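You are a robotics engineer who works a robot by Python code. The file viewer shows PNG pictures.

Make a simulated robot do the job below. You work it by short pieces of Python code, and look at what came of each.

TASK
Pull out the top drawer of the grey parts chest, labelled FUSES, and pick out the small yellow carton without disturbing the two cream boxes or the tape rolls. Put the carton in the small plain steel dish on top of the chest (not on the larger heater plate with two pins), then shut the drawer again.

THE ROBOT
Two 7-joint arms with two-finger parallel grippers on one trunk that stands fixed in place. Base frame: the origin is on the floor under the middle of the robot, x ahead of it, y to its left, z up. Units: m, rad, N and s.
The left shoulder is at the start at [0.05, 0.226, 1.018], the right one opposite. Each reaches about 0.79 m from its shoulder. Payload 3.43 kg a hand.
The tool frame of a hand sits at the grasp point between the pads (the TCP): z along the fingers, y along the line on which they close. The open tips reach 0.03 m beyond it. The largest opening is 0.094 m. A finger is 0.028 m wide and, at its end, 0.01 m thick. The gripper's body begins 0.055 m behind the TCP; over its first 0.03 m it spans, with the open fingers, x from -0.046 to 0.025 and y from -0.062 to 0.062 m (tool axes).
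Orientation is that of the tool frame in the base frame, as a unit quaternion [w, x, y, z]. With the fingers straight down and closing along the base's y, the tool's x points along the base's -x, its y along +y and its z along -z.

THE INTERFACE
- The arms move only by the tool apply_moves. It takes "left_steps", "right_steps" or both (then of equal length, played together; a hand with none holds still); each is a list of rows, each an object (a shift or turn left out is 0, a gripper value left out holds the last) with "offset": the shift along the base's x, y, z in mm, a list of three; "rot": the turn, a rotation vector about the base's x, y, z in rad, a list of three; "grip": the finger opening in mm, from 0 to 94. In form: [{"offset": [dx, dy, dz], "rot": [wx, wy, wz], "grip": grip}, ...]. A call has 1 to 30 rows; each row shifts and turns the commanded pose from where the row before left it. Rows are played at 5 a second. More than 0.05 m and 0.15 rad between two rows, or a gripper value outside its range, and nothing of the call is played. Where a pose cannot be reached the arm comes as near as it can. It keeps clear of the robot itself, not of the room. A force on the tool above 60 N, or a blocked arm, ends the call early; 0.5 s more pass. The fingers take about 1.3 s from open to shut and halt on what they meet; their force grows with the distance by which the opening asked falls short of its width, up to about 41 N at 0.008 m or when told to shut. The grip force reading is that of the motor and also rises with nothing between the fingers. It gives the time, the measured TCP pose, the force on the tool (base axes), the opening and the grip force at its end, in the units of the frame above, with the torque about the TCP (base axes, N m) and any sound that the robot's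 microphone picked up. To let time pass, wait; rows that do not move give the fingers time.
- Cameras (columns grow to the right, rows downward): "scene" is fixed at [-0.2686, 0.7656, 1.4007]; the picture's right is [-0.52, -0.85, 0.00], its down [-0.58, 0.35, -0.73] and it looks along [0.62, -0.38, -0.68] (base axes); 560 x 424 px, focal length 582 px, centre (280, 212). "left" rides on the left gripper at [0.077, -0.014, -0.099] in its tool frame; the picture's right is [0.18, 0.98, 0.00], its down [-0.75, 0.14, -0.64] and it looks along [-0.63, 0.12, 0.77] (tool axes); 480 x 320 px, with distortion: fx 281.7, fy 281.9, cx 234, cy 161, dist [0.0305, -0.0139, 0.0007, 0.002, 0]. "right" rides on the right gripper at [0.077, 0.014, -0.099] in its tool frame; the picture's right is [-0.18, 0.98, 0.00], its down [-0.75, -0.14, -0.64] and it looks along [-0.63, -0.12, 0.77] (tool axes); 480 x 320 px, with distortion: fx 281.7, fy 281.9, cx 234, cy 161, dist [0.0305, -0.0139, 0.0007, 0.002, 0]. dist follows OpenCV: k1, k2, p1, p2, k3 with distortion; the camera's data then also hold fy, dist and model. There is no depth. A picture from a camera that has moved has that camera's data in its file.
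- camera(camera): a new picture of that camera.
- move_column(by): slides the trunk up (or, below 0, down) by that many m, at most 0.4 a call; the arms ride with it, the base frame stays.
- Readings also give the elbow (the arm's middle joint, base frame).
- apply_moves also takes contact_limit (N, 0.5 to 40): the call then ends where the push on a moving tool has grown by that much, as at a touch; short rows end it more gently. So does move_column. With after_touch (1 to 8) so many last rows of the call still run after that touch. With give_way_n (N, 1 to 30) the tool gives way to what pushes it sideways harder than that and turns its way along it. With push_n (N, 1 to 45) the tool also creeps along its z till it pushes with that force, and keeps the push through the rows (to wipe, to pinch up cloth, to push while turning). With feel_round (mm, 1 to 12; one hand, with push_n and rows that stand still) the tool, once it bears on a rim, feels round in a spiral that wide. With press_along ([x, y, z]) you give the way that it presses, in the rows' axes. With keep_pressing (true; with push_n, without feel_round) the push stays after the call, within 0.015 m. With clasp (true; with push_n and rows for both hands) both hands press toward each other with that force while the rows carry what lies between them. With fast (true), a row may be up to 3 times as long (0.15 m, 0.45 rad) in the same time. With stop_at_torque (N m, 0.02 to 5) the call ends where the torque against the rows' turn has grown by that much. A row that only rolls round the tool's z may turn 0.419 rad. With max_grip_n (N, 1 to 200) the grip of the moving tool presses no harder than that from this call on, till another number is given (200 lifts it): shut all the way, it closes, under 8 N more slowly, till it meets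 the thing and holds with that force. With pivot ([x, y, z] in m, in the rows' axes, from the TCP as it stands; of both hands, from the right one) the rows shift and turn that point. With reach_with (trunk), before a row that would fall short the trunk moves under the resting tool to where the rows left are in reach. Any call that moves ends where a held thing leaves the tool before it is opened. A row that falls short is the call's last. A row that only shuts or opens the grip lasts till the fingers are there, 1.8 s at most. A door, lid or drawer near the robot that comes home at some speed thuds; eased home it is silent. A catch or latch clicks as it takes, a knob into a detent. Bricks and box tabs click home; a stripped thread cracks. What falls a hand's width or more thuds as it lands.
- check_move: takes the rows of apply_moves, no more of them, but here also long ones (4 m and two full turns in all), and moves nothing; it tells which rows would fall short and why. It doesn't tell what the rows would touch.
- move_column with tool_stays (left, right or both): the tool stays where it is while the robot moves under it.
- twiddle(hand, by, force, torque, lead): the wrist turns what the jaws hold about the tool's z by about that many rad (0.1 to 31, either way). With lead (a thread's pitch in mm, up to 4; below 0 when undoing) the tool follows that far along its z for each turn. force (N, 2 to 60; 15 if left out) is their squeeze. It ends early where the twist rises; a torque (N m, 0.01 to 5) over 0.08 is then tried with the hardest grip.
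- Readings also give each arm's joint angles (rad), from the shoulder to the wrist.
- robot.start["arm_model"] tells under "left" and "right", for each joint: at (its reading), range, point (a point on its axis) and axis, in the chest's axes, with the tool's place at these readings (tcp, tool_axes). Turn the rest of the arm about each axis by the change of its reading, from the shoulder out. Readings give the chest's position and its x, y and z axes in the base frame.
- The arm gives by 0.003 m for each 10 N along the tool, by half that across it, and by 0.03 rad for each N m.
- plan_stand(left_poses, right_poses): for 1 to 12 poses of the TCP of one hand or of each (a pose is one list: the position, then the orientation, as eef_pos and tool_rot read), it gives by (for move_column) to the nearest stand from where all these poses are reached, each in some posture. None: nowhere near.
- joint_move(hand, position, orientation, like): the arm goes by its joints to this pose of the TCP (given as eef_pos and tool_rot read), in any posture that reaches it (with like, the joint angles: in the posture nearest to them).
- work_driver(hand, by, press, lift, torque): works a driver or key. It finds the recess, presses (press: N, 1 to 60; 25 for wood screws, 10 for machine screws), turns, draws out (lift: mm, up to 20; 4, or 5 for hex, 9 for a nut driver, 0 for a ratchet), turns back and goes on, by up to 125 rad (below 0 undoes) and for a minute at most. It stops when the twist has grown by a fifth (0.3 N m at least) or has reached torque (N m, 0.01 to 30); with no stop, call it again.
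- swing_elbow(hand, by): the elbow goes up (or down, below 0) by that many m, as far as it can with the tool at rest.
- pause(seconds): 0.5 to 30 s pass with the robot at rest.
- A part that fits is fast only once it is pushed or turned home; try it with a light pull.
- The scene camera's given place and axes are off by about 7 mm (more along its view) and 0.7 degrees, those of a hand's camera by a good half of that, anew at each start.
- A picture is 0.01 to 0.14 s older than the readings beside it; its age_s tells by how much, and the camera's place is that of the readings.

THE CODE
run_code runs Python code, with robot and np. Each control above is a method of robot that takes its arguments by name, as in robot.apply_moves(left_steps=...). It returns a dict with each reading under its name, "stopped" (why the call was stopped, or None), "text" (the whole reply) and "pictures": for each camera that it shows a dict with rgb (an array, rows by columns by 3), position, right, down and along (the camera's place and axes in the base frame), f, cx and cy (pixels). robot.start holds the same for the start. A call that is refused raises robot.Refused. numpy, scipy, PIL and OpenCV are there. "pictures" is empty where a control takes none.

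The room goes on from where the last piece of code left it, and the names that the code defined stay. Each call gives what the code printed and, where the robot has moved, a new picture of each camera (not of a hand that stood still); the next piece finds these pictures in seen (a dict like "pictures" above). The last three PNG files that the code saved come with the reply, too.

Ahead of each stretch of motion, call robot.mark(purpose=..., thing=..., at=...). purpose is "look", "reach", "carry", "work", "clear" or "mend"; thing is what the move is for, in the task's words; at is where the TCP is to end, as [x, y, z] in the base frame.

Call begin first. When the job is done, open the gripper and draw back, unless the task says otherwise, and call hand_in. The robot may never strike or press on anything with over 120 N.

Request:
begin()

```text
The code runs in /workdir/runs/start0.
clock: 0.0
left_eef_pos: [0.3031, 0.3368, 0.9312]
left_tool_rot: [-0.001, -0.001, 1.0, 0.0]
left_force: [0.1, -0.2, 0.5]
left_ft_torque: [0.02, -0.02, -0.01]
left_opening: 0.0943
left_finger_force: 0.0
left_joint angles: [0.019, 1.873, 0.234, 2.244, 1.963, -1.573, 0.71]
left_elbow: [0.0672, 0.5152, 1.1131]
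right_eef_pos: [0.3457, 0.0163, 0.9057]
right_tool_rot: [0.0, 0.001, 1.0, 0.0]
right_force: [0.6, -1.2, 1.7]
right_ft_torque: [-0.01, -0.03, 0.01]
right_opening: 0.0942
right_finger_force: 0.0
right_joint angles: [1.772, 0.243, -1.513, 1.859, -1.353, 1.616, -1.513]
right_elbow: [0.3421, -0.2781, 1.0761]
trunk travel left (down, up): [-0.045, 0.222]
chest position: [-0.0004, 0.0009, 1.018]
chest axes: [[1.0, 0.0, 0.0], [0.0, 1.0, 0.0], [0.0, 0.0, 1.0]]
at 0 s; pictures: scene, right, left
```

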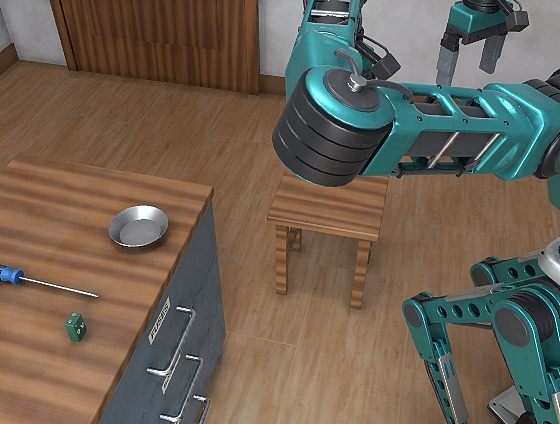

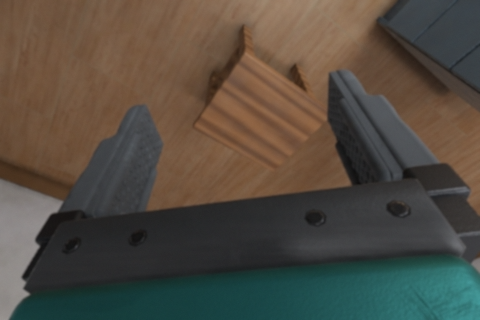

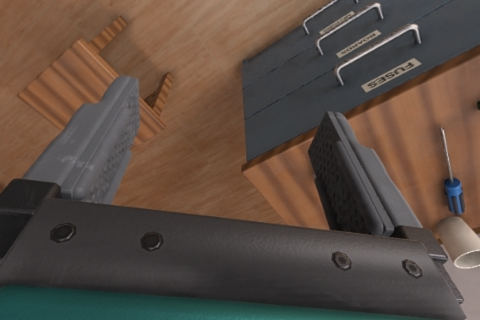

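```python
import json
from PIL import Image
s=robot.start
print(s.keys())
for k,v in s['pictures'].items():
    print(k,{a:(b if a!='rgb' else b.shape) for a,b in v.items()})
print(s['arm_model'])
for k,v in s['pictures'].items():
    im=Image.fromarray(v['rgb']); im=im.resize((im.width*3,im.height*3),Image.LANCZOS); im.save(f'{k}_0.png')
```

```text
dict_keys(['stopped', 'text', 'clock', 'left_eef_pos', 'left_tool_rot', 'left_force', 'left_ft_torque', 'left_opening', 'left_finger_force', 'left_joint angles', 'left_elbow', 'right_eef_pos', 'right_tool_rot', 'right_force', 'right_ft_torque', 'right_opening', 'right_finger_force', 'right_joint angles', 'right_elbow', 'trunk travel left (down, up)', 'chest position', 'chest axes', 'pictures', 'arm_model'])
scene {'position': array([-0.2686,  0.7656,  1.4007]), 'right': array([-0.5197, -0.8544,  0.    ]), 'down': array([-0.5825,  0.3543, -0.7315]), 'along': array([ 0.625 , -0.3802, -0.6818]), 'f': 582.5, 'cx': 280.0, 'cy': 212.0, 'age_s': 0.057, 'rgb': (424, 560, 3)}
right {'position': array([0.2684, 0.0296, 1.0045]), 'right': array([1.858e-01, 9.826e-01, 4.000e-04]), 'down': array([ 0.754 , -0.1429,  0.6412]), 'along': array([ 0.63  , -0.1188, -0.7674]), 'f': 281.7, 'cx': 234.0, 'cy': 161.0, 'fy': 281.9, 'dist': array([ 0.0305, -0.0139,  0.0007,  0.002 ,  0.    ]), 'model': 'radial', 'age_s': 0.028, 'rgb': (320, 480, 3)}
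left {'position': array([0.2266, 0.3212, 1.0315]), 'right': array([-1.875e-01,  9.822e-01, -3.000e-04]), 'down': array([0.7523, 0.1438, 0.643 ]), 'along': array([ 0.6316,  0.1203, -0.7659]), 'f': 281.7, 'cx': 234.0, 'cy': 161.0, 'fy': 281.9, 'dist': array([ 0.0305, -0.0139,  0.0007,  0.002 ,  0.    ]), 'model': 'radial', 'age_s': 0.034, 'rgb': (320, 480, 3)}
{'left': {'at': [0.01955, 1.87291, 0.23405, 2.24519, 1.96315, -1.57219, 0.70965], 'range': [[-1.15192, 2.96706], [-0.40143, 2.56563], [-2.56563, 2.56563], [0.03491, 2.51327], [-2.86234, 2.86234], [-2.00713, 2.00713], [-3.00197, 3.00197]], 'point': [[0.05, 0.1612, 0.0], [0.05, 0.2256, 0.0], [0.0495, 0.3126, 0.0271], [0.0676, 0.5143, 0.0952], [0.1511, 0.4672, 0.103], [0.303, 0.3372, 0.1034], [0.303, 0.3372, 0.0484]], 'axis': [[0.0, -1.0, 0.0], [0.9998, 0.0, 0.0196], [0.0058, -0.9547, -0.2975], [0.2501, 0.2895, -0.9239], [-0.7599, 0.65, -0.002], [-0.65, -0.7599, -0.0002], [-0.0005, 0.0002, 1.0]], 'slides': [False, False, False, False, False, False, False], 'tcp': [0.3031, 0.3372, -0.0866], 'tool_axes': [[-1.0, -0.002, -0.0005], [-0.002, 1.0, -0.0002], [0.0005, -0.0002, -1.0]]}, 'right': {'at': [1.77133, 0.2419, -1.51285, 1.85878, -1.35228, 1.61548, -1.51303], 'range': [[-1.15192, 2.96706], [-0.40143, 2.56563], [-2.56563, 2.56563], [0.03491, 2.51327], [-2.86234, 2.86234], [-2.00713, 2.00713], [-3.00197, 3.00197]], 'point': [[0.05, -0.1612, 0.0], [0.05, -0.2256, 0.0], [0.1367, -0.2475, 0.0176], [0.3435, -0.279, 0.0609], [0.3577, -0.1843, 0.0694], [0.3464, 0.0151, 0.0785], [0.3463, 0.0151, 0.0235]], 'axis': [[0.0, -1.0, 0.0], [0.1993, 0.0, -0.9799], [0.9514, -0.2396, 0.1935], [-0.2125, -0.0563, 0.9755], [-0.0566, 0.9974, 0.0452], [-0.9984, -0.0567, 0.0015], [-0.0015, 0.0004, -1.0]], 'slides': [False, False, False, False, False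, False, False], 'tcp': [0.3461, 0.0152, -0.1115], 'tool_axes': [[-1.0, 0.001, 0.0015], [0.001, 1.0, 0.0004], [-0.0015, 0.0004, -1.0]]}}
at 0 s; pictures: scene_0.png, right_0.png, left_0.png
```

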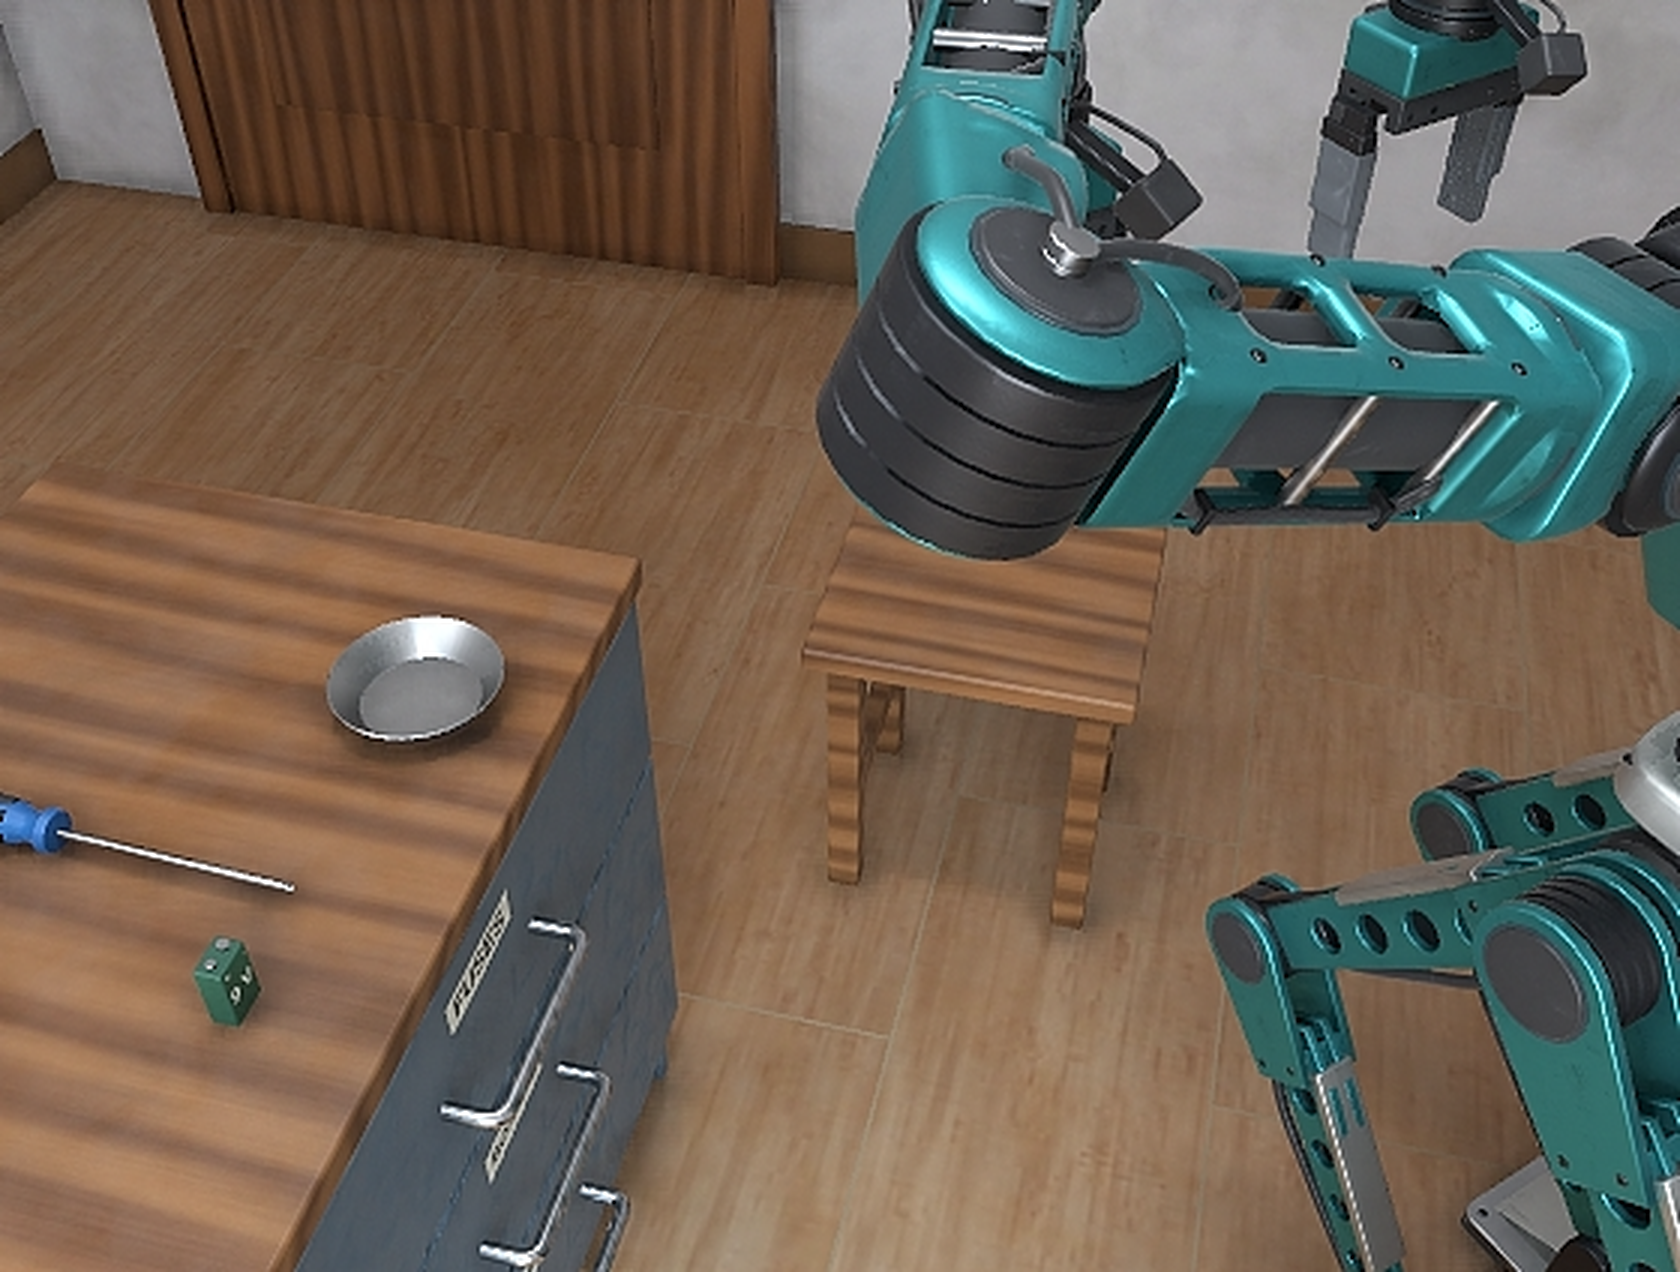

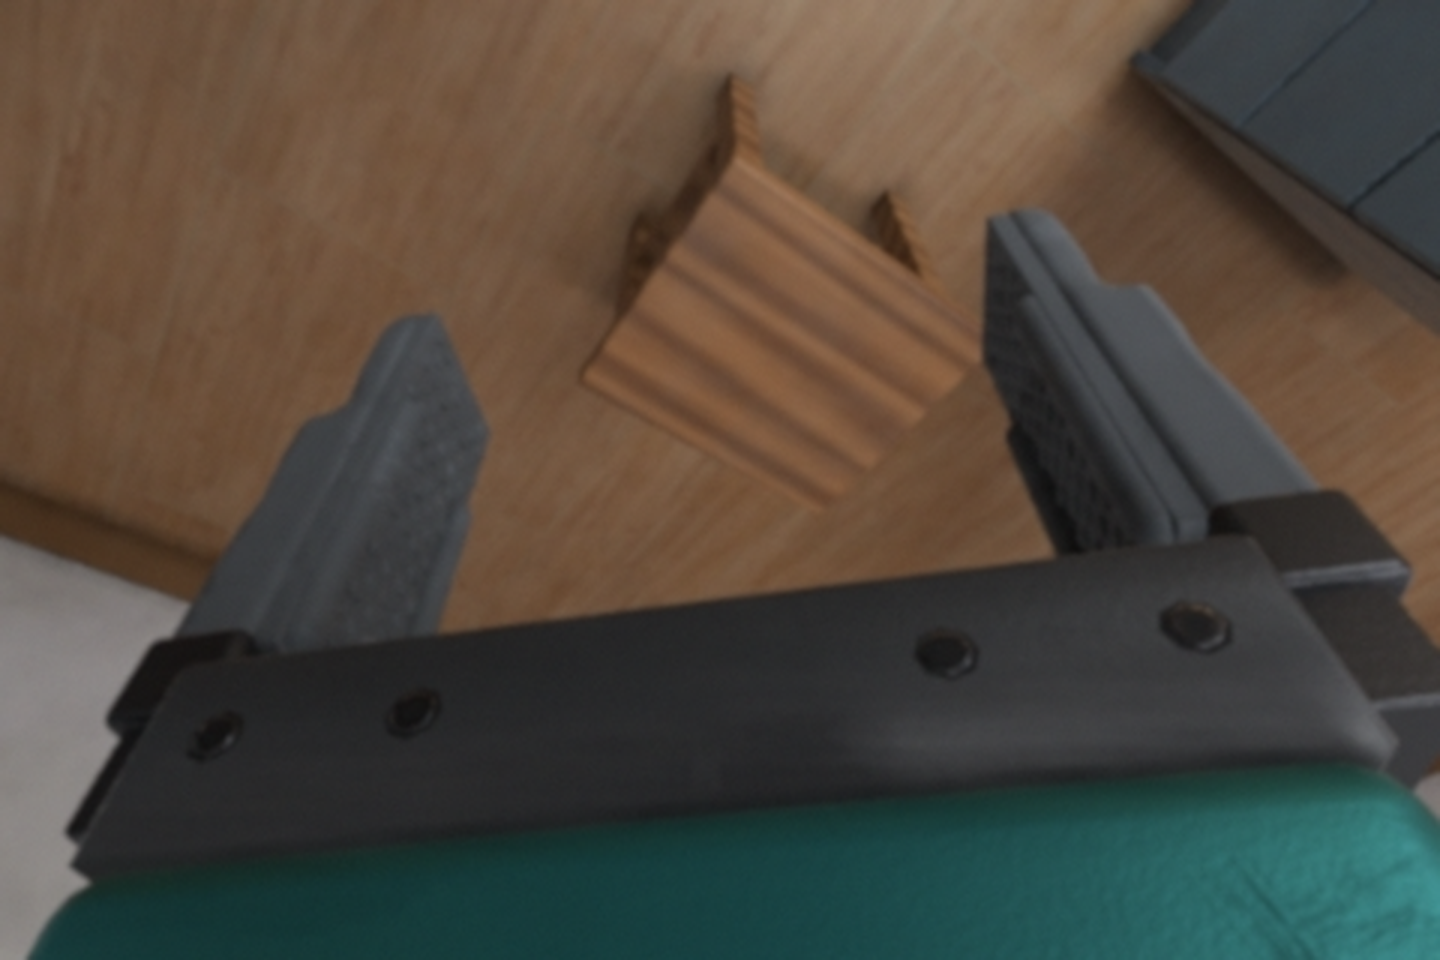

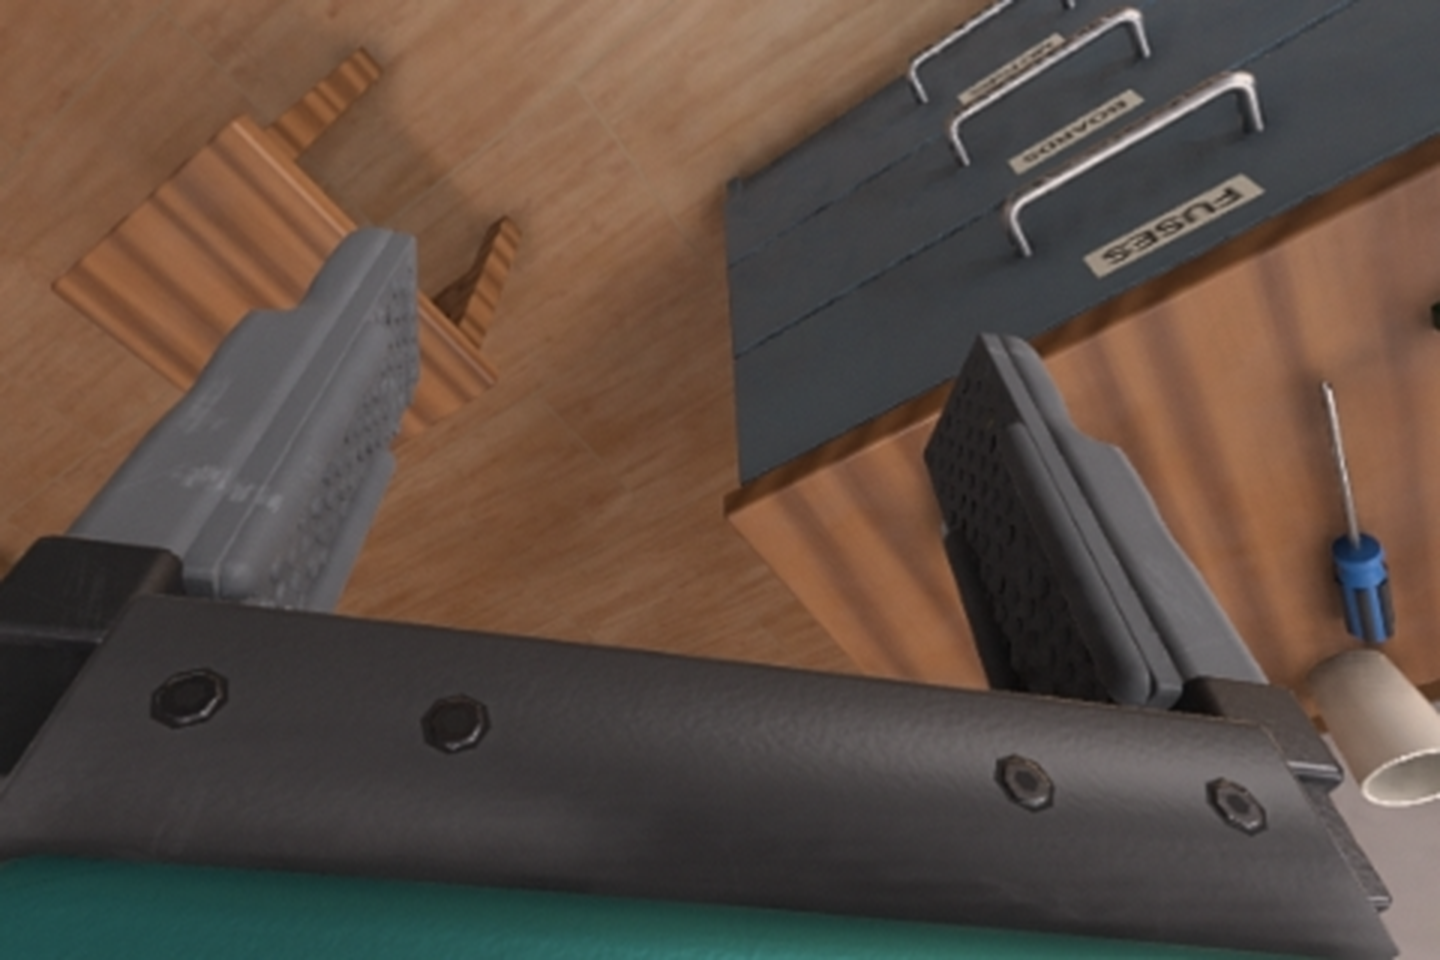

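```python
import cv2
from scipy.spatial.transform import Rotation as R
np.set_printoptions(precision=4,suppress=True)
def ray(p,u,v):
    fx=p['f']; fy=p.get('fy',fx)
    if 'dist' in p:
        K=np.array([[fx,0,p['cx']],[0,fy,p['cy']],[0,0,1.]])
        x,y=cv2.undistortPoints(np.array([[[u,v]]],float),K,np.array(p['dist']))[0,0]
    else: x,y=(u-p['cx'])/fx,(v-p['cy'])/fy
    d=np.array(p['along'])+x*np.array(p['right'])+y*np.array(p['down'])
    return np.array(p['position']),d/np.linalg.norm(d)
def proj(p,X):
    d=np.array(X,float)-p['position']; x,y,z=d@p['right'],d@p['down'],d@p['along']
    x/=z;y/=z
    if 'dist' in p:
        k1,k2,p1,p2,k3=p['dist']; r2=x*x+y*y; k=1+k1*r2+k2*r2*r2+k3*r2**3
        x,y=x*k+2*p1*x*y+p2*(r2+2*x*x), y*k+p1*(r2+2*y*y)+2*p2*x*y
    return np.array([p['cx']+p['f']*x,p['cy']+p.get('fy',p['f'])*y])
def tri(rays):
    A=np.zeros((3,3));b=np.zeros(3)
    for o,d in rays:
        M=np.eye(3)-np.outer(d,d);A+=M;b+=M@o
    X=np.linalg.solve(A,b)
    return X,[float(np.linalg.norm(np.cross(X-o,d))) for o,d in rays]
def onz(p,u,v,z):
    o,d=ray(p,u,v); return o+d*(z-o[2])/d[2]
def k3(u,v,k=3): return ((u+.5)/k-.5,(v+.5)/k-.5)
P0=s['pictures']
pts={'corner':((639,560),(727,515)),'footR':((531,926),(1028,254)),'footL':((443,1110),(1258,128)),'sdtip':((293,888),(1326,383)),
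'labS_top':((507,890),(1098,278)),'labF_bot':((453,1034),(1244,175)),'bendR':((581,932),(1008,208)),'bendL':((497,1120),(1246,76)),
'foot2R':((559,1070),(966,163)),'foot2L':((482,1250),(1146,55)),'sdneck':((60,833),(1355,540))}
for n,(a,b) in pts.items():
    print(n,*tri([ray(P0['scene'],*k3(*a)),ray(P0['left'],*k3(*b))]))
def crop(p,box,k,name):
    im=Image.fromarray(p['rgb']).crop(box); im=im.resize((im.width*k,im.height*k),Image.BICUBIC); im.save(name)
crop(P0['scene'],(120,280,230,424),8,'a.png')
crop(P0['left'],(300,0,450,110),8,'b.png')
```

```text
corner [0.5913 0.4067 0.6161] [0.0009454392677581957, 0.000945439267758196]
footR [0.4256 0.5762 0.5047] [0.0010820246501616535, 0.0010820246501618577]
footL [0.3272 0.6745 0.5061] [0.00024196356037694435, 0.0002419635603769803]
sdtip [0.4183 0.7059 0.6339] [0.00042800331338866776, 0.0004280033133885635]
labS_top [0.4076 0.5912 0.5698] [0.0009379822201631303, 0.0009379822201629199]
labF_bot [0.344  0.6549 0.5467] [0.0002426820240501112, 0.00024268202405011043]
bendR [0.4002 0.5507 0.5072] [0.0012012501090363057, 0.0012012501090364984]
bendL [0.303  0.6501 0.5076] [0.0005093130363976854, 0.0005093130363976924]
foot2R [0.4263 0.5752 0.3379] [0.00022769649142026155, 0.00022769649142021753]
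foot2L [0.3273 0.6745 0.3397] [0.00038906516236174494, 0.00038906516236146733]
sdneck [0.5268 0.8069 0.6308] [0.0020415294410930348, 0.0020415294410929805]
at 0 s; pictures: a.png, b.png
```

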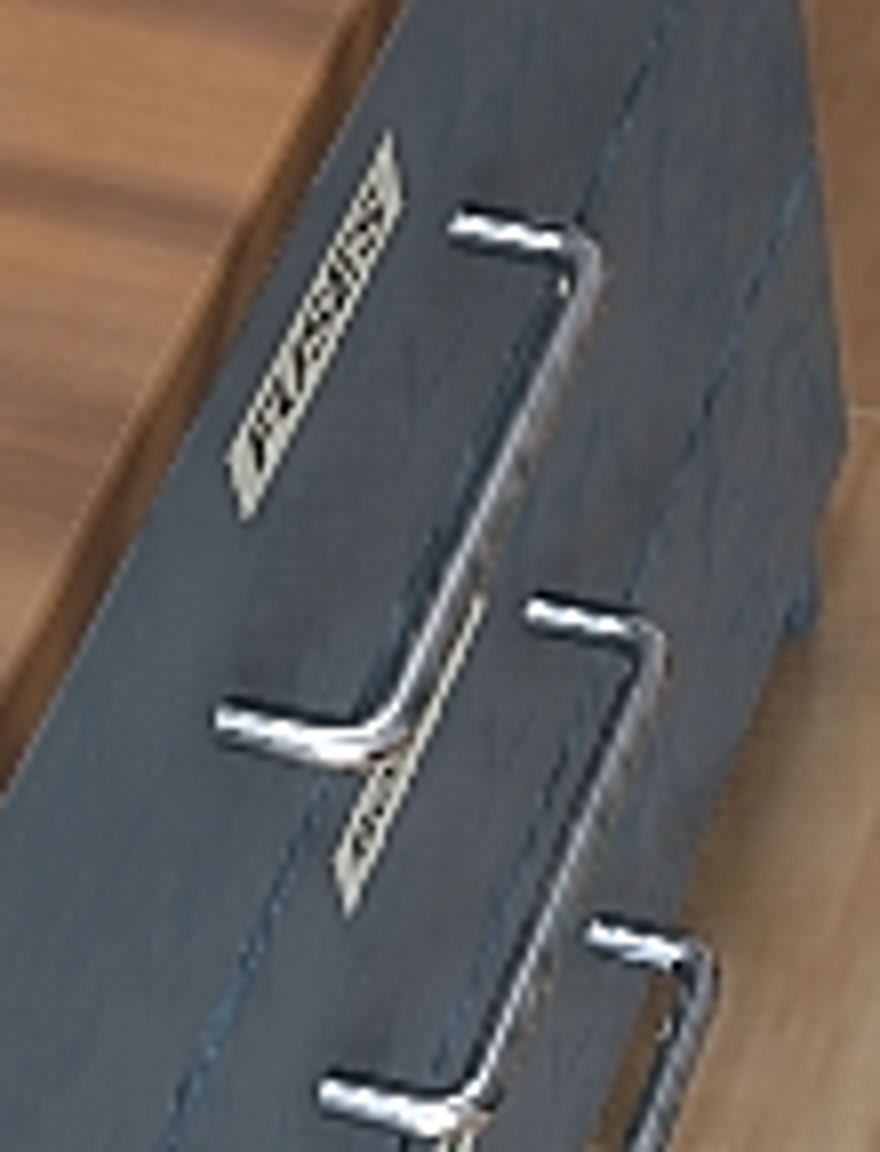

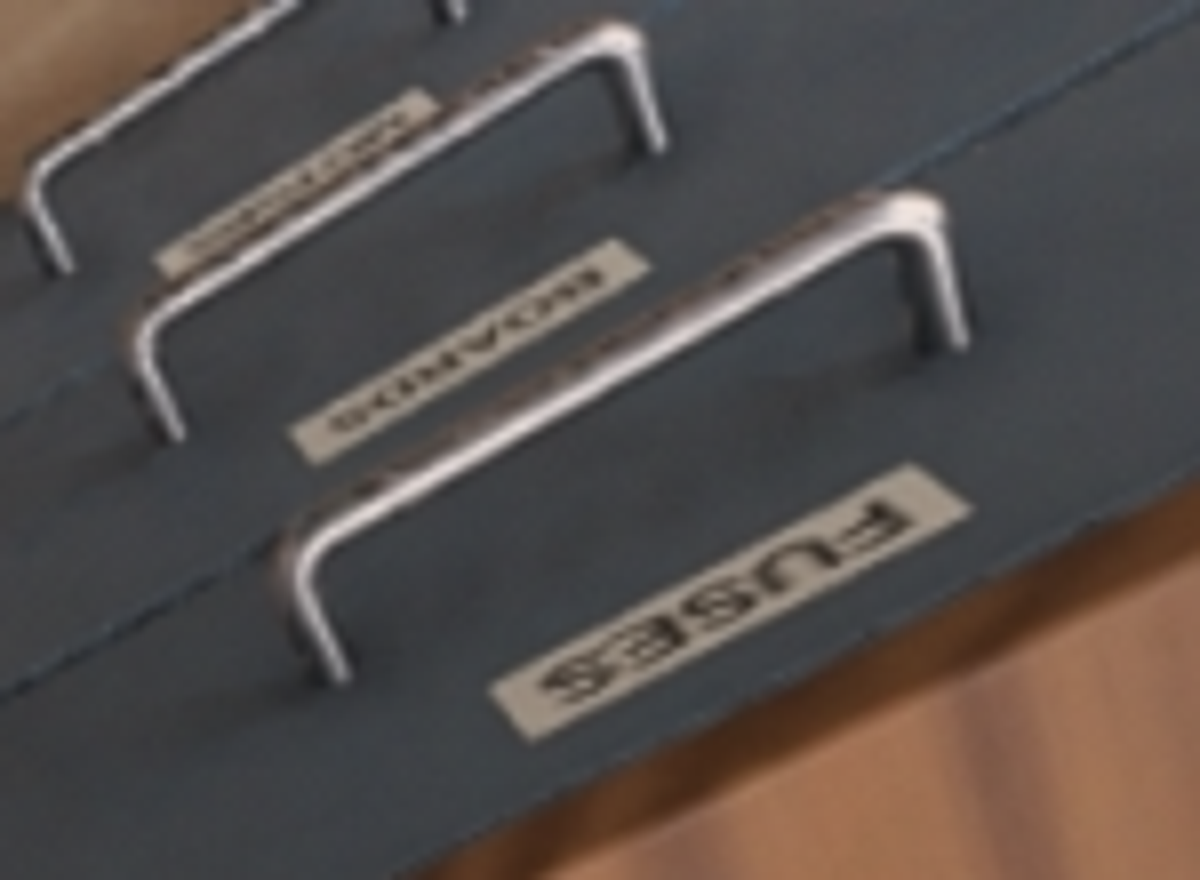

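```python
S=P0['scene'];L=P0['left'];Rr=P0['right']
def ka(u,v): return (120+(u+.5)/8-.5,280+(v+.5)/8-.5)
def kb(u,v): return (300+(u+.5)/8-.5,(v+.5)/8-.5)
fR=tri([ray(S,*ka(452,220)),ray(L,*kb(335,678))]);fL=tri([ray(S,*ka(218,716)),ray(L,*kb(945,347))]);print(fR,fL)
# bar line from two planes
def plane(p,a,b):
    o,d1=ray(p,*a);o,d2=ray(p,*b);nn=np.cross(d1,d2);nn/=np.linalg.norm(nn);return nn,nn@o
n1,c1=plane(S,ka(578,320),ka(402,690));n2,c2=plane(L,kb(360,503),kb(850,222))
n=np.array([1,1,0])/2**.5;t=np.array([1,-1,0])/2**.5
mid=(fR[0]+fL[0])/2
H=np.linalg.solve(np.array([n1,n2,t]),[c1,c2,t@mid]);d=np.cross(n1,n2);print('bar',H,d/np.linalg.norm(d),'standoff',(mid-H)@n)
print('stool',tri([ray(S,*k3(803,650)),ray(L,*k3(497,380)),ray(Rr,*k3(990,355))]),tri([ray(S,*k3(1135,710)),ray(L,*k3(243,117)),ray(Rr,*k3(738,160))]),tri([ray(L,*k3(52,287)),ray(Rr,*k3(582,378))]))
for z in (0.616,0.626):
    print('edge',[onz(S,*k3(*q),z) for q in [(639,560),(450,925),(270,1270),(50,470)]])
for z in (0.64,0.65):
    print('dish rim',[onz(S,*k3(*q),z) for q in [(327,695),(505,665),(425,616),(405,742)]])
o,dd=ray(S,*k3(1237,935))
for y in (0.1,0.15,0.2): print('knee',o+dd*(y-o[1])/dd[1])
o,dd=ray(S,*k3(1530,985))
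for y in (0.1,0.15,0.2): print('hip',o+dd*(y-o[1])/dd[1])
def Rq(q): return R.from_quat([q[1],q[2],q[3],q[0]])
def qR(r): q=r.as_quat(); return [q[3],q[0],q[1],q[2]]
def Rhandle(tilt):
    z=n*np.sin(tilt)+np.array([0,0,-np.cos(tilt)]);x=-t;y=np.cross(z,x);return R.from_matrix(np.c_[x,y,z])
p0=np.array(s['left_eef_pos']);r0=Rq(s['left_tool_rot'])
for tl in (40,50,60):
    rh=Rhandle(np.radians(tl));z=rh.as_matrix()[:,2]
    rows=[dict(offset=list((H-0.08*z-p0)*1000),rot=list((rh*r0.inv()).as_rotvec())),dict(offset=list(z*70))]+[dict(offset=list(-n*50))]*7
    print(tl,robot.check_move(left_steps=rows)['text'])
```

```text
(array([0.4273, 0.5754, 0.5047]), [0.0004196572254074135, 0.0004196572254072325]) (array([0.3294, 0.6744, 0.5044]), [0.00031015166496630526, 0.0003101516649661259])
bar [0.3544 0.6009 0.4942] [ 0.6197 -0.7627  0.1849] standoff 0.033912788945603886
stool (array([0.7105, 0.2095, 0.3372]), [0.0008545634439538351, 0.002821495669061292, 0.0035346846385566483]) (array([0.4938, 0.0124, 0.3472]), [0.0028748709076531465, 0.0015785543277293626, 0.002315118496706414]) (array([ 0.6467, -0.1475,  0.3836]), [0.004882881356721235, 0.004882881356721227])
edge [array([0.59  , 0.4068, 0.616 ]), array([0.3625, 0.6378, 0.616 ]), array([0.2153, 0.7882, 0.616 ]), array([0.906 , 0.7306, 0.616 ])]
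edge [array([0.5791, 0.4113, 0.626 ]), array([0.3544, 0.6395, 0.626 ]), array([0.2091, 0.788 , 0.626 ]), array([0.891, 0.731, 0.626])]
dish rim [array([0.5486, 0.6394, 0.64  ]), array([0.5163, 0.535 , 0.64  ]), array([0.5856, 0.5609, 0.64  ]), array([0.4857, 0.6128, 0.64  ])]
dish rim [array([0.5379, 0.6411, 0.65  ]), array([0.506, 0.538, 0.65 ]), array([0.5744, 0.5636, 0.65  ]), array([0.4758, 0.6149, 0.65  ])]
knee [0.2602 0.1    0.355 ]
knee [0.2205 0.15   0.4336]
knee [0.1808 0.2    0.5121]
hip [0.0445 0.1    0.5488]
hip [0.021  0.15   0.6128]
hip [-0.0026  0.2     0.6768]
40 left hand would fall short: row 9 (row 9: the arm would meet the robot's body; short by 0.027 m and 0.0 rad; no clear posture reaches the last pose from here; with reach_with the robot looks for a place from which the rows are in reach)
50 left hand would fall short: row 9 (row 9: the arm would meet the robot's body; short by 0.037 m and 0.0 rad; no clear posture reaches the last pose from here; with reach_with the robot looks for a place from which the rows are in reach)
60 left hand would fall short: row 8, 9 (row 8: the arm would meet the robot's body; short by 0.006 m and 0.0 rad; no clear posture reaches the last pose from here; with reach_with the robot looks for a place from which the rows are in reach)
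at 0 s; pictures: scene
```

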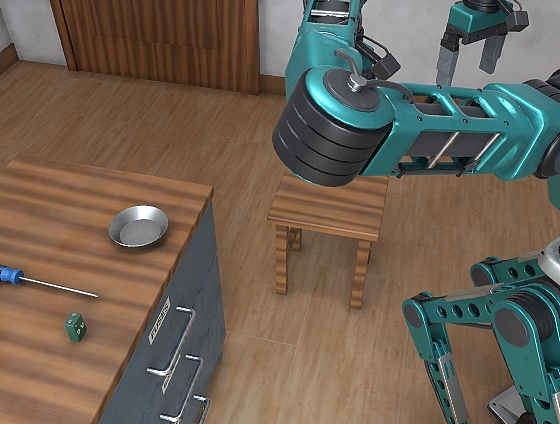

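```python
print([ (mid-onz(S,*q,0.505))@n for q in (ka(578,320),ka(402,690))],[ (mid-onz(L,*q,0.505))@n for q in (kb(360,503),kb(850,222))])
H=mid-n*0.040;H[2]=0.505
cur={'p':p0.copy(),'r':r0,'g':94.}
def ease(u): return u*u*(3-2*u)
def mkrows(p1,r1=None,g=None,N=None,via=None,vmax=0.036,wmax=0.11,gfrac=1.0):
    pa,ra,ga=cur['p'],cur['r'],cur['g']
    if r1 is None: r1=ra
    if g is None: g=ga
    ctrl=[pa]+[np.array(v) for v in (via or [])]+[np.array(p1)]
    def bez(u):
        c=list(ctrl)
        while len(c)>1: c=[c[i]*(1-u)+c[i+1]*u for i in range(len(c)-1)]
        return c[0]
    us=np.linspace(0,1,201);pp=np.array([bez(u) for u in us]);sl=np.r_[0,np.cumsum(np.linalg.norm(np.diff(pp,axis=0),axis=1))]
    rv=(r1*ra.inv()).as_rotvec()
    if N is None: N=int(min(30,max(3,np.ceil(1.5*sl[-1]/vmax),np.ceil(1.5*np.linalg.norm(rv)/wmax))))
    rows=[];lp=pa;le=0
    for i in range(1,N+1):
        e=ease(i/N);q=bez(np.interp(e*sl[-1],sl,us)) if sl[-1]>1e-9 else pa
        row=dict(offset=[float(x) for x in (q-lp)*1000],rot=[float(x) for x in rv*(e-le)])
        if g!=ga: row['grip']=float(ga+(g-ga)*min(1,i/N/gfrac))
        rows.append(row);lp=q;le=e
    return rows,dict(p=np.array(p1,float),r=r1,g=g)
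def show(r):
    print({k:r[k] for k in r if k.startswith('left') or k in('stopped','clock','chest position')})
    print([l for l in r['text'].split('\n') if not l.startswith(('left_','right_','chest','trunk','clock'))])
def go(p1,r1=None,g=None,N=None,via=None,vmax=0.036,wmax=0.11,gfrac=1.0,**kw):
    rows,new=mkrows(p1,r1,g,N,via,vmax,wmax,gfrac)
    r=robot.apply_moves(left_steps=rows,**kw)
    cur.update(new)
    if r['stopped'] or kw.get('give_way_n') or kw.get('push_n'):
        cur['p']=np.array(r['left_eef_pos']);cur['r']=Rq(r['left_tool_rot'])
    show(r);return r
rh=Rhandle(np.radians(50));zh=rh.as_matrix()[:,2]
pre=H-0.075*zh
rows,_=mkrows(pre,rh,36);c=robot.check_move(left_steps=rows)['text'];print(c,len(rows))
robot.mark(purpose='reach',thing='handle of the top drawer labelled FUSES',at=list(pre))
r=go(pre,rh,36,gfrac=0.8)
```

```text
[np.float64(0.03955647427996036), np.float64(0.036242668429287216)] [np.float64(0.039798230763809096), np.float64(0.03957266000782899)]
every row is in reach 19
{'stopped': None, 'clock': 4.3, 'left_eef_pos': [0.3097, 0.5576, 0.5517], 'left_tool_rot': [0.164, 0.346, 0.838, 0.389], 'left_force': [-0.9, 0.5, 0.6], 'left_ft_torque': [0.01, 0.01, -0.01], 'left_opening': 0.0363, 'left_finger_force': 0.1, 'left_joint angles': [-0.115, 1.299, -0.906, 1.628, -0.312, -0.846, 0.735], 'left_elbow': [0.0519, 0.5139, 0.9194], "left joints allow a turn about the tool's z of": [3.84, -4.712], 'chest position': [0.0003, 0.0003, 1.0162]}
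["left joints allow a turn about the tool's z of: [3.84, -4.712]"]
at 4 s; pictures: scene, left
```

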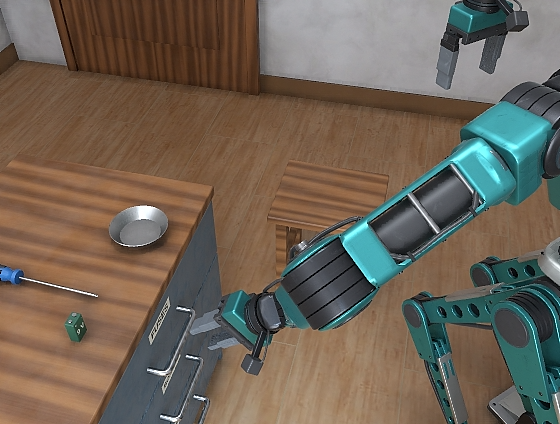

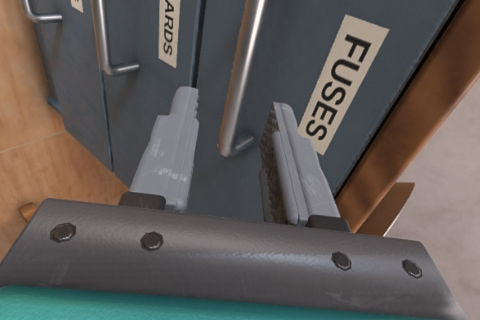

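```python
P1=dict(seen);L1=P1['left']
def overlay(p,X,name,k=3,box=None):
    im=Image.fromarray(p['rgb'])
    if box is None: box=(0,0,im.width,im.height)
    im=im.crop(box);im=np.array(im.resize((im.width*k,im.height*k),Image.BICUBIC))
    for x in X:
        u=(proj(p,x)-np.array(box[:2])+.5)*k-.5
        cv2.circle(im,(int(round(u[0])),int(round(u[1]))),3,(255,0,0),-1)
    Image.fromarray(im).save(name)
overlay(L1,[H+t*a for a in np.linspace(-.07,.07,8)]+[fR[0],fL[0]],'a.png')
overlay(P1['scene'],[H+t*a for a in np.linspace(-.07,.07,8)]+[np.array(r['left_eef_pos'])+rh.apply([a,b,0.03]) for a in (-.01,.01) for b in (-.018,.018)],'b.png',6,(120,260,300,420))
```

```text
at 4 s; pictures: a.png, b.png
```

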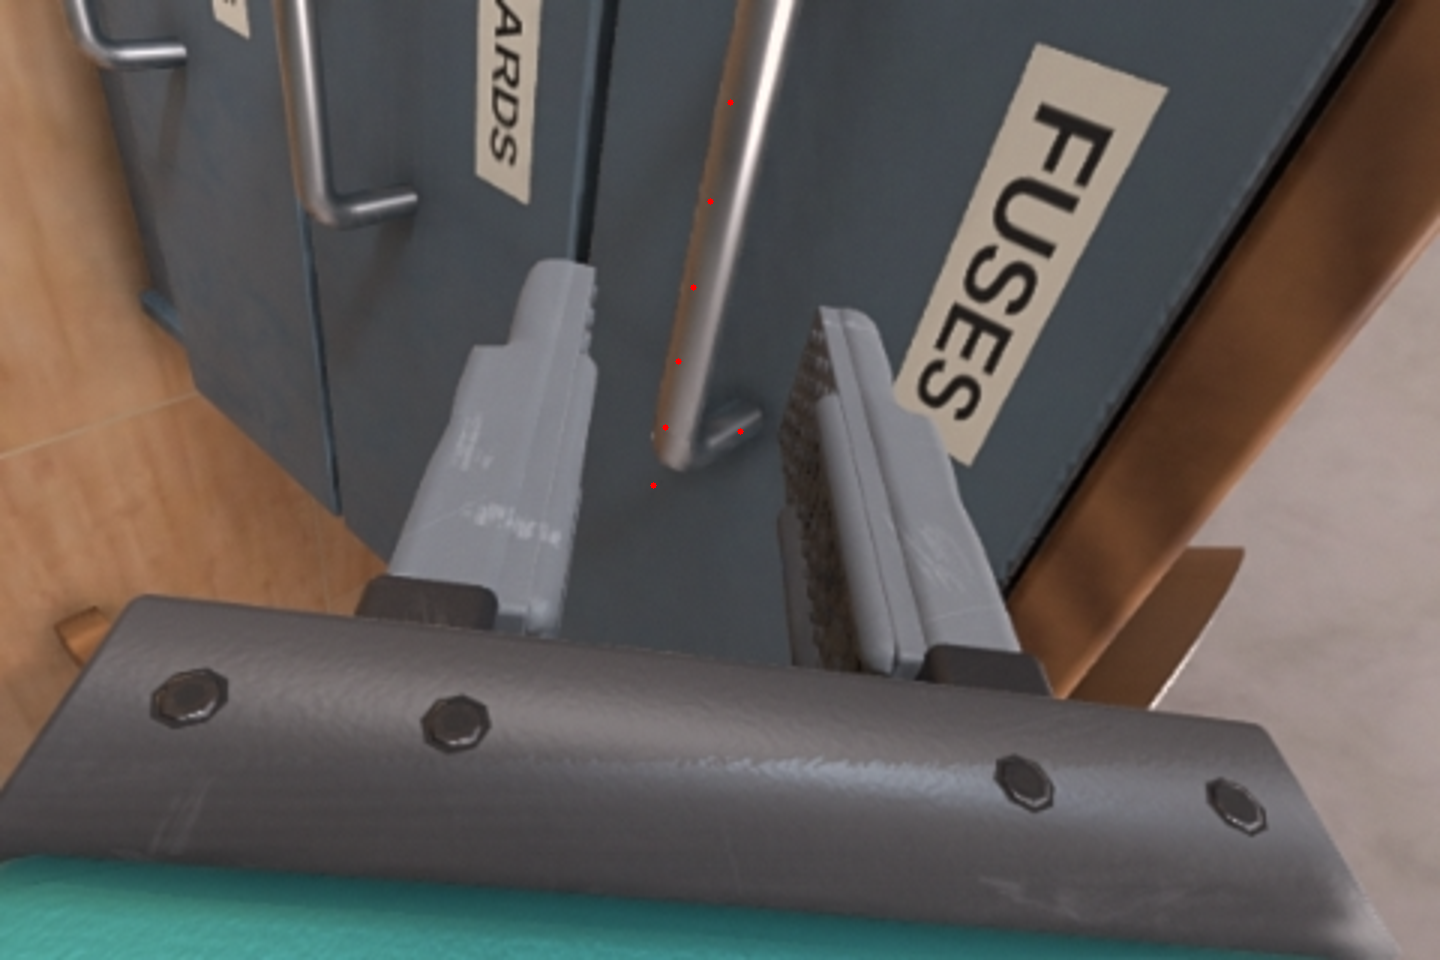

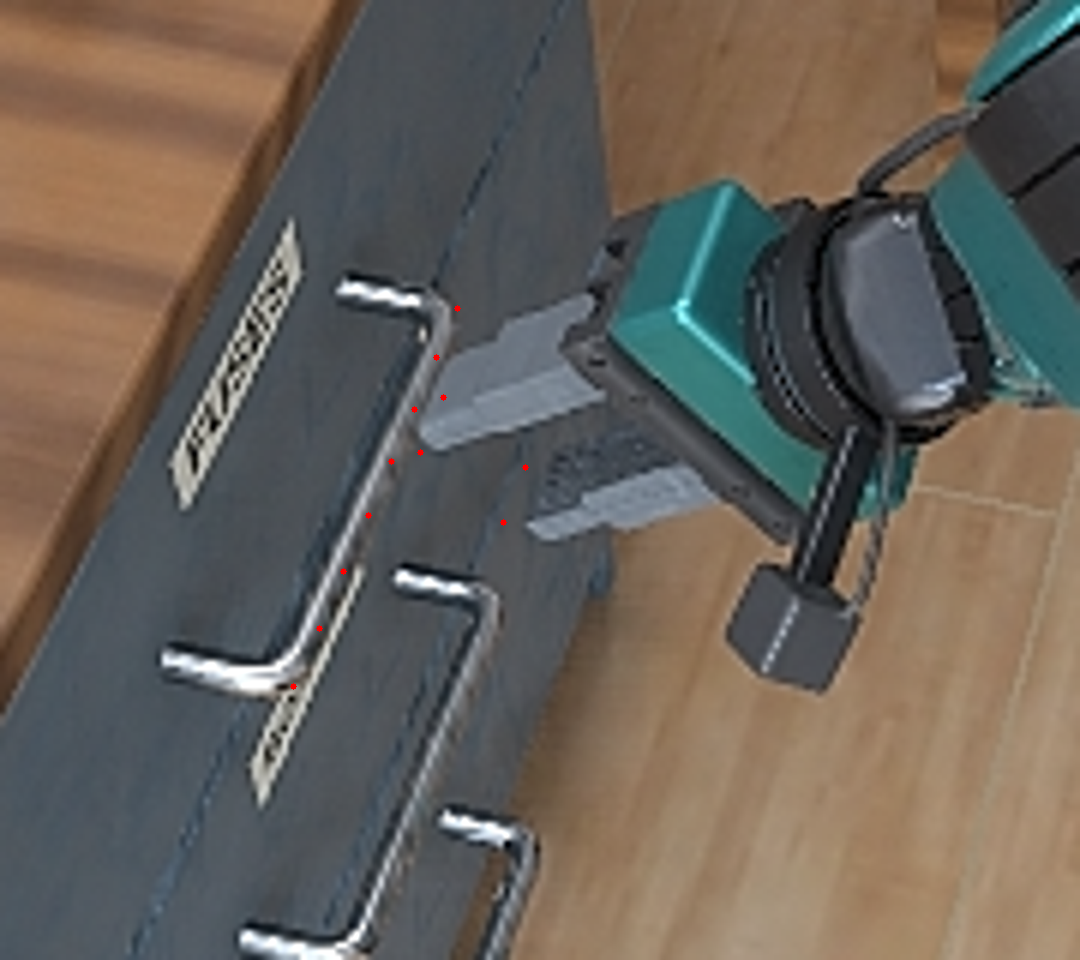

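```python
from scipy.optimize import least_squares
def adj(p,x):
    q=dict(p);B=np.c_[p['right'],p['down'],p['along']]
    q['position']=np.array(p['position'])+B@x[:3];B2=B@R.from_rotvec(x[3:]).as_matrix()
    q['right'],q['down'],q['along']=B2.T;return q
views={'S':(S,'s'),'L0':(L,'l'),'L1':(L1,'l')}
obs={'corner':[('S',k3(639,560)),('L0',k3(727,515))],
'footR':[('S',ka(452,220)),('L0',kb(335,678)),('L1',k3(750,415))],
'footL':[('S',ka(218,716)),('L0',kb(945,347))],
'labSt':[('S',ka(388,130)),('L0',kb(530,744)),('L1',k3(970,465))],
'labFb':[('S',ka(246,522)),('L0',kb(913,463)),('L1',k3(1037,43))],
'labFt':[('S',ka(224,460)),('L0',kb(975,508)),('L1',k3(1168,89))],
'labSb':[('S',ka(405,198)),('L0',kb(487,690))],
'foot2R':[('S',ka(527,606)),('L0',kb(172,438)),('L1',k3(412,201))],
'lab2St':[('S',ka(480,590)),('L0',kb(315,468)),('L1',k3(528,204))],
'lab2Sb':[('L0',kb(286,432)),('L1',k3(476,174))],
'foot3R':[('S',ka(587,930)),('L0',kb(62,270)),('L1',k3(184,54))],
'sdtip':[('S',k3(293,888)),('L0',k3(1326,383))]}
p1=np.array(r['left_eef_pos']);r1=Rq(r['left_tool_rot'])
def kc(u,v): return (120+(u+.5)/6-.5,260+(v+.5)/6-.5)
tips=[('L1',p1,r1,-.01815,k3(594,268)),('L1',p1,r1,.01815,k3(820,307)),('L0',p0,r0,-.04715,k3(416,237)),('L0',p0,r0,.04715,k3(981,334)),('S',p1,r1,-.01815,kc(527,524)),('S',p1,r1,.01815,kc(433,452))]
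def bundle():
    names=list(obs);X0=[tri([ray(views[v][0],*uv) for v,uv in obs[k]])[0] for k in names]
    def res(x):
        cs={v:adj(p,x[:6] if c=='s' else x[6:12]) for v,(p,c) in views.items()}
        out=list(x[:6]/np.array([.005,.005,.01,.008,.008,.008]))+list(x[6:12]/np.array([.003,.003,.004,.005,.005,.005]))+[(x[12]-.011)/.003,(x[13]-.03)/.001]
        for i,k in enumerate(names):
            for v,uv in obs[k]: out+=list((proj(cs[v],x[14+3*i:17+3*i])-uv)/.6)
        for v,pp,rr,y,uv in tips: out+=list((proj(cs[v],pp+rr.apply([x[12],y,x[13]]))-uv)/1.0)
        return np.array(out)
    so=least_squares(res,np.r_[np.zeros(12),.011,.03,np.ravel(X0)],x_scale=.01,loss='soft_l1')
    print(so.x[:14],so.cost)
    X={k:so.x[14+3*i:17+3*i] for i,k in enumerate(names)}
    for k in X: print(k,X[k],'n',round(X[k]@n,4),'t',round(X[k]@t,4))
    return so.x[:6],so.x[6:12],X
xs,xl,X=bundle()
zb=(X['footR'][2]+X['footL'][2])/2
for q in [(768,0),(722,230),(682,400)]:
    b=onz(adj(L1,xl),*k3(*q),zb);print(b,b@n,b@t)
print(H@n,H@t)
```

```text
[-0.0029 -0.0004 -0.0023  0.0021 -0.0029 -0.0021  0.0001  0.0006  0.0039
 -0.0061  0.0069  0.0028  0.0092  0.0296] 19.481770248177803
corner [0.5956 0.4116 0.6176] n 0.7122 t 0.1302
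footR [0.4319 0.5804 0.5053] n 0.7158 t -0.105
footL [0.3336 0.6791 0.5054] n 0.7161 t -0.2443
labSt [0.4131 0.597  0.5703] n 0.7142 t -0.13
labFb [0.3487 0.6603 0.5447] n 0.7134 t -0.2203
labFt [0.3486 0.6604 0.5706] n 0.7135 t -0.2204
labSb [0.4124 0.5955 0.5461] n 0.7126 t -0.1295
foot2R [0.4324 0.58   0.3411] n 0.7158 t -0.1044
lab2St [0.4122 0.5969 0.4059] n 0.7135 t -0.1306
lab2Sb [0.4135 0.597  0.3789] n 0.7145 t -0.1298
foot3R [0.4327 0.5804 0.1756] n 0.7164 t -0.1044
sdtip [0.4225 0.7109 0.6347] n 0.8014 t -0.2039
[0.3249 0.6336 0.5054] 0.6777265699860228 -0.2182880082626281
[0.3581 0.6024 0.5054] 0.6791792917074515 -0.1727090942982873
[0.3898 0.5689 0.5054] 0.6779031677524244 -0.12667927835099654
0.6694145838072958 -0.17433986910006755
at 4 s; pictures: none, as the robot has not moved
```

```python
def NT(a,b,z): return n*a+t*b+np.array([0,0,z])
def toNT(x): x=np.array(x);return np.array([x@n,x@t,x[2]])
H=NT(0.678,-0.1748,0.5055)
G=H-0.014*zh
robot.mark(purpose='reach',thing='handle of the top drawer labelled FUSES',at=list(G))
r=go(G,rh,30,N=7)
if not r['stopped'] and np.linalg.norm(r['left_force'])<6:
    r=robot.apply_moves(left_steps=[dict(grip=0)]);cur['g']=0;show(r)
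```

```text
{'stopped': None, 'clock': 6.2, 'left_eef_pos': [0.3497, 0.5956, 0.515], 'left_tool_rot': [0.164, 0.346, 0.838, 0.389], 'left_force': [0.3, 1.2, 1.0], 'left_ft_torque': [-0.04, 0.03, 0.0], 'left_opening': 0.0306, 'left_finger_force': 0.1, 'left_joint angles': [0.026, 1.122, -0.895, 1.276, -0.321, -0.63, 0.628], 'left_elbow': [0.0665, 0.4914, 0.8728], "left joints allow a turn about the tool's z of": [4.363, -6.283], 'chest position': [0.0003, 0.0003, 1.0162]}
["left joints allow a turn about the tool's z of: [4.363, -6.283]"]
{'stopped': None, 'clock': 6.9, 'left_eef_pos': [0.3495, 0.5955, 0.5147], 'left_tool_rot': [0.163, 0.349, 0.837, 0.389], 'left_force': [-0.6, 0.1, -1.0], 'left_mean force': [-0.09, -0.03, -0.03], 'left_ft_torque': [0.11, 0.07, -0.13], 'left_opening': 0.0116, 'left_finger_force': 41.1, 'left_joint angles': [0.026, 1.122, -0.897, 1.276, -0.321, -0.63, 0.625], 'left_elbow': [0.0665, 0.4914, 0.8728], "left joints allow a turn about the tool's z of": [4.363, -6.283], 'chest position': [0.0003, 0.0003, 1.0162]}
["left joints allow a turn about the tool's z of: [4.363, -6.283]"]
at 7 s; pictures: scene, left
```

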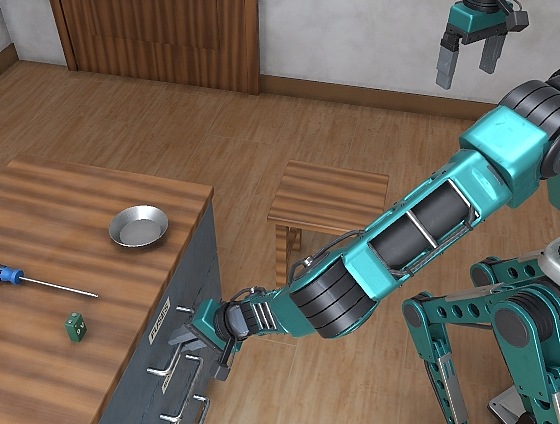

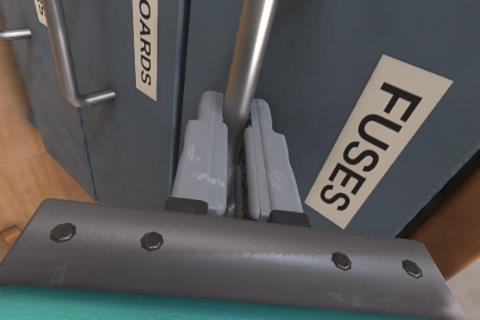

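```python
G1=G-n*0.22
robot.mark(purpose='work',thing='top drawer labelled FUSES',at=list(G1))
r=go(G1,N=22)
```

```text
{'stopped': None, 'clock': 11.7, 'left_eef_pos': [0.1929, 0.4411, 0.5135], 'left_tool_rot': [0.163, 0.348, 0.836, 0.391], 'left_force': [2.1, 3.8, 1.0], 'left_ft_torque': [0.12, 0.07, -0.21], 'left_opening': 0.0116, 'left_finger_force': 41.3, 'left_joint angles': [-0.353, 1.121, -0.997, 1.819, -0.613, -1.229, 0.876], 'left_elbow': [0.0091, 0.491, 0.8758], "left joints allow a turn about the tool's z of": [4.189, -3.665], 'chest position': [0.0004, 0.0004, 1.0163]}
["left joints allow a turn about the tool's z of: [4.189, -3.665]"]
at 12 s; pictures: scene, left
```

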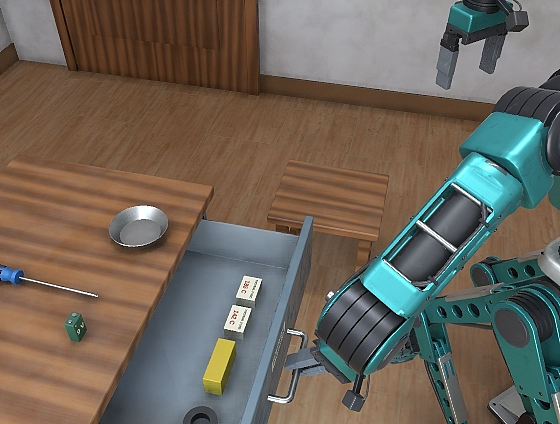

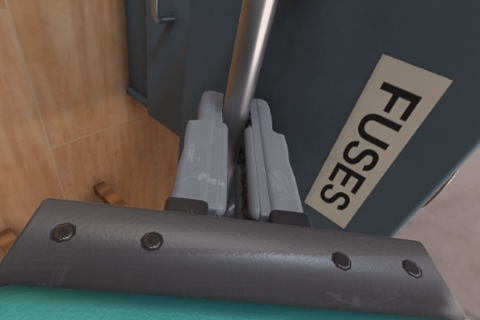

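```python
P2=dict(seen)
acc=np.mean([robot.camera(camera='scene')['pictures']['scene']['rgb'].astype(float) for _ in range(4)],axis=0).astype(np.uint8)
S2=dict(P2['scene']);S2['rgb']=acc;S2=adj(S2,xs)
crop(S2,(160,200,330,424),6,'a.png')
crop(S2,(190,325,250,405),14,'b.png')
```

```text
at 12 s; pictures: a.png, b.png
```

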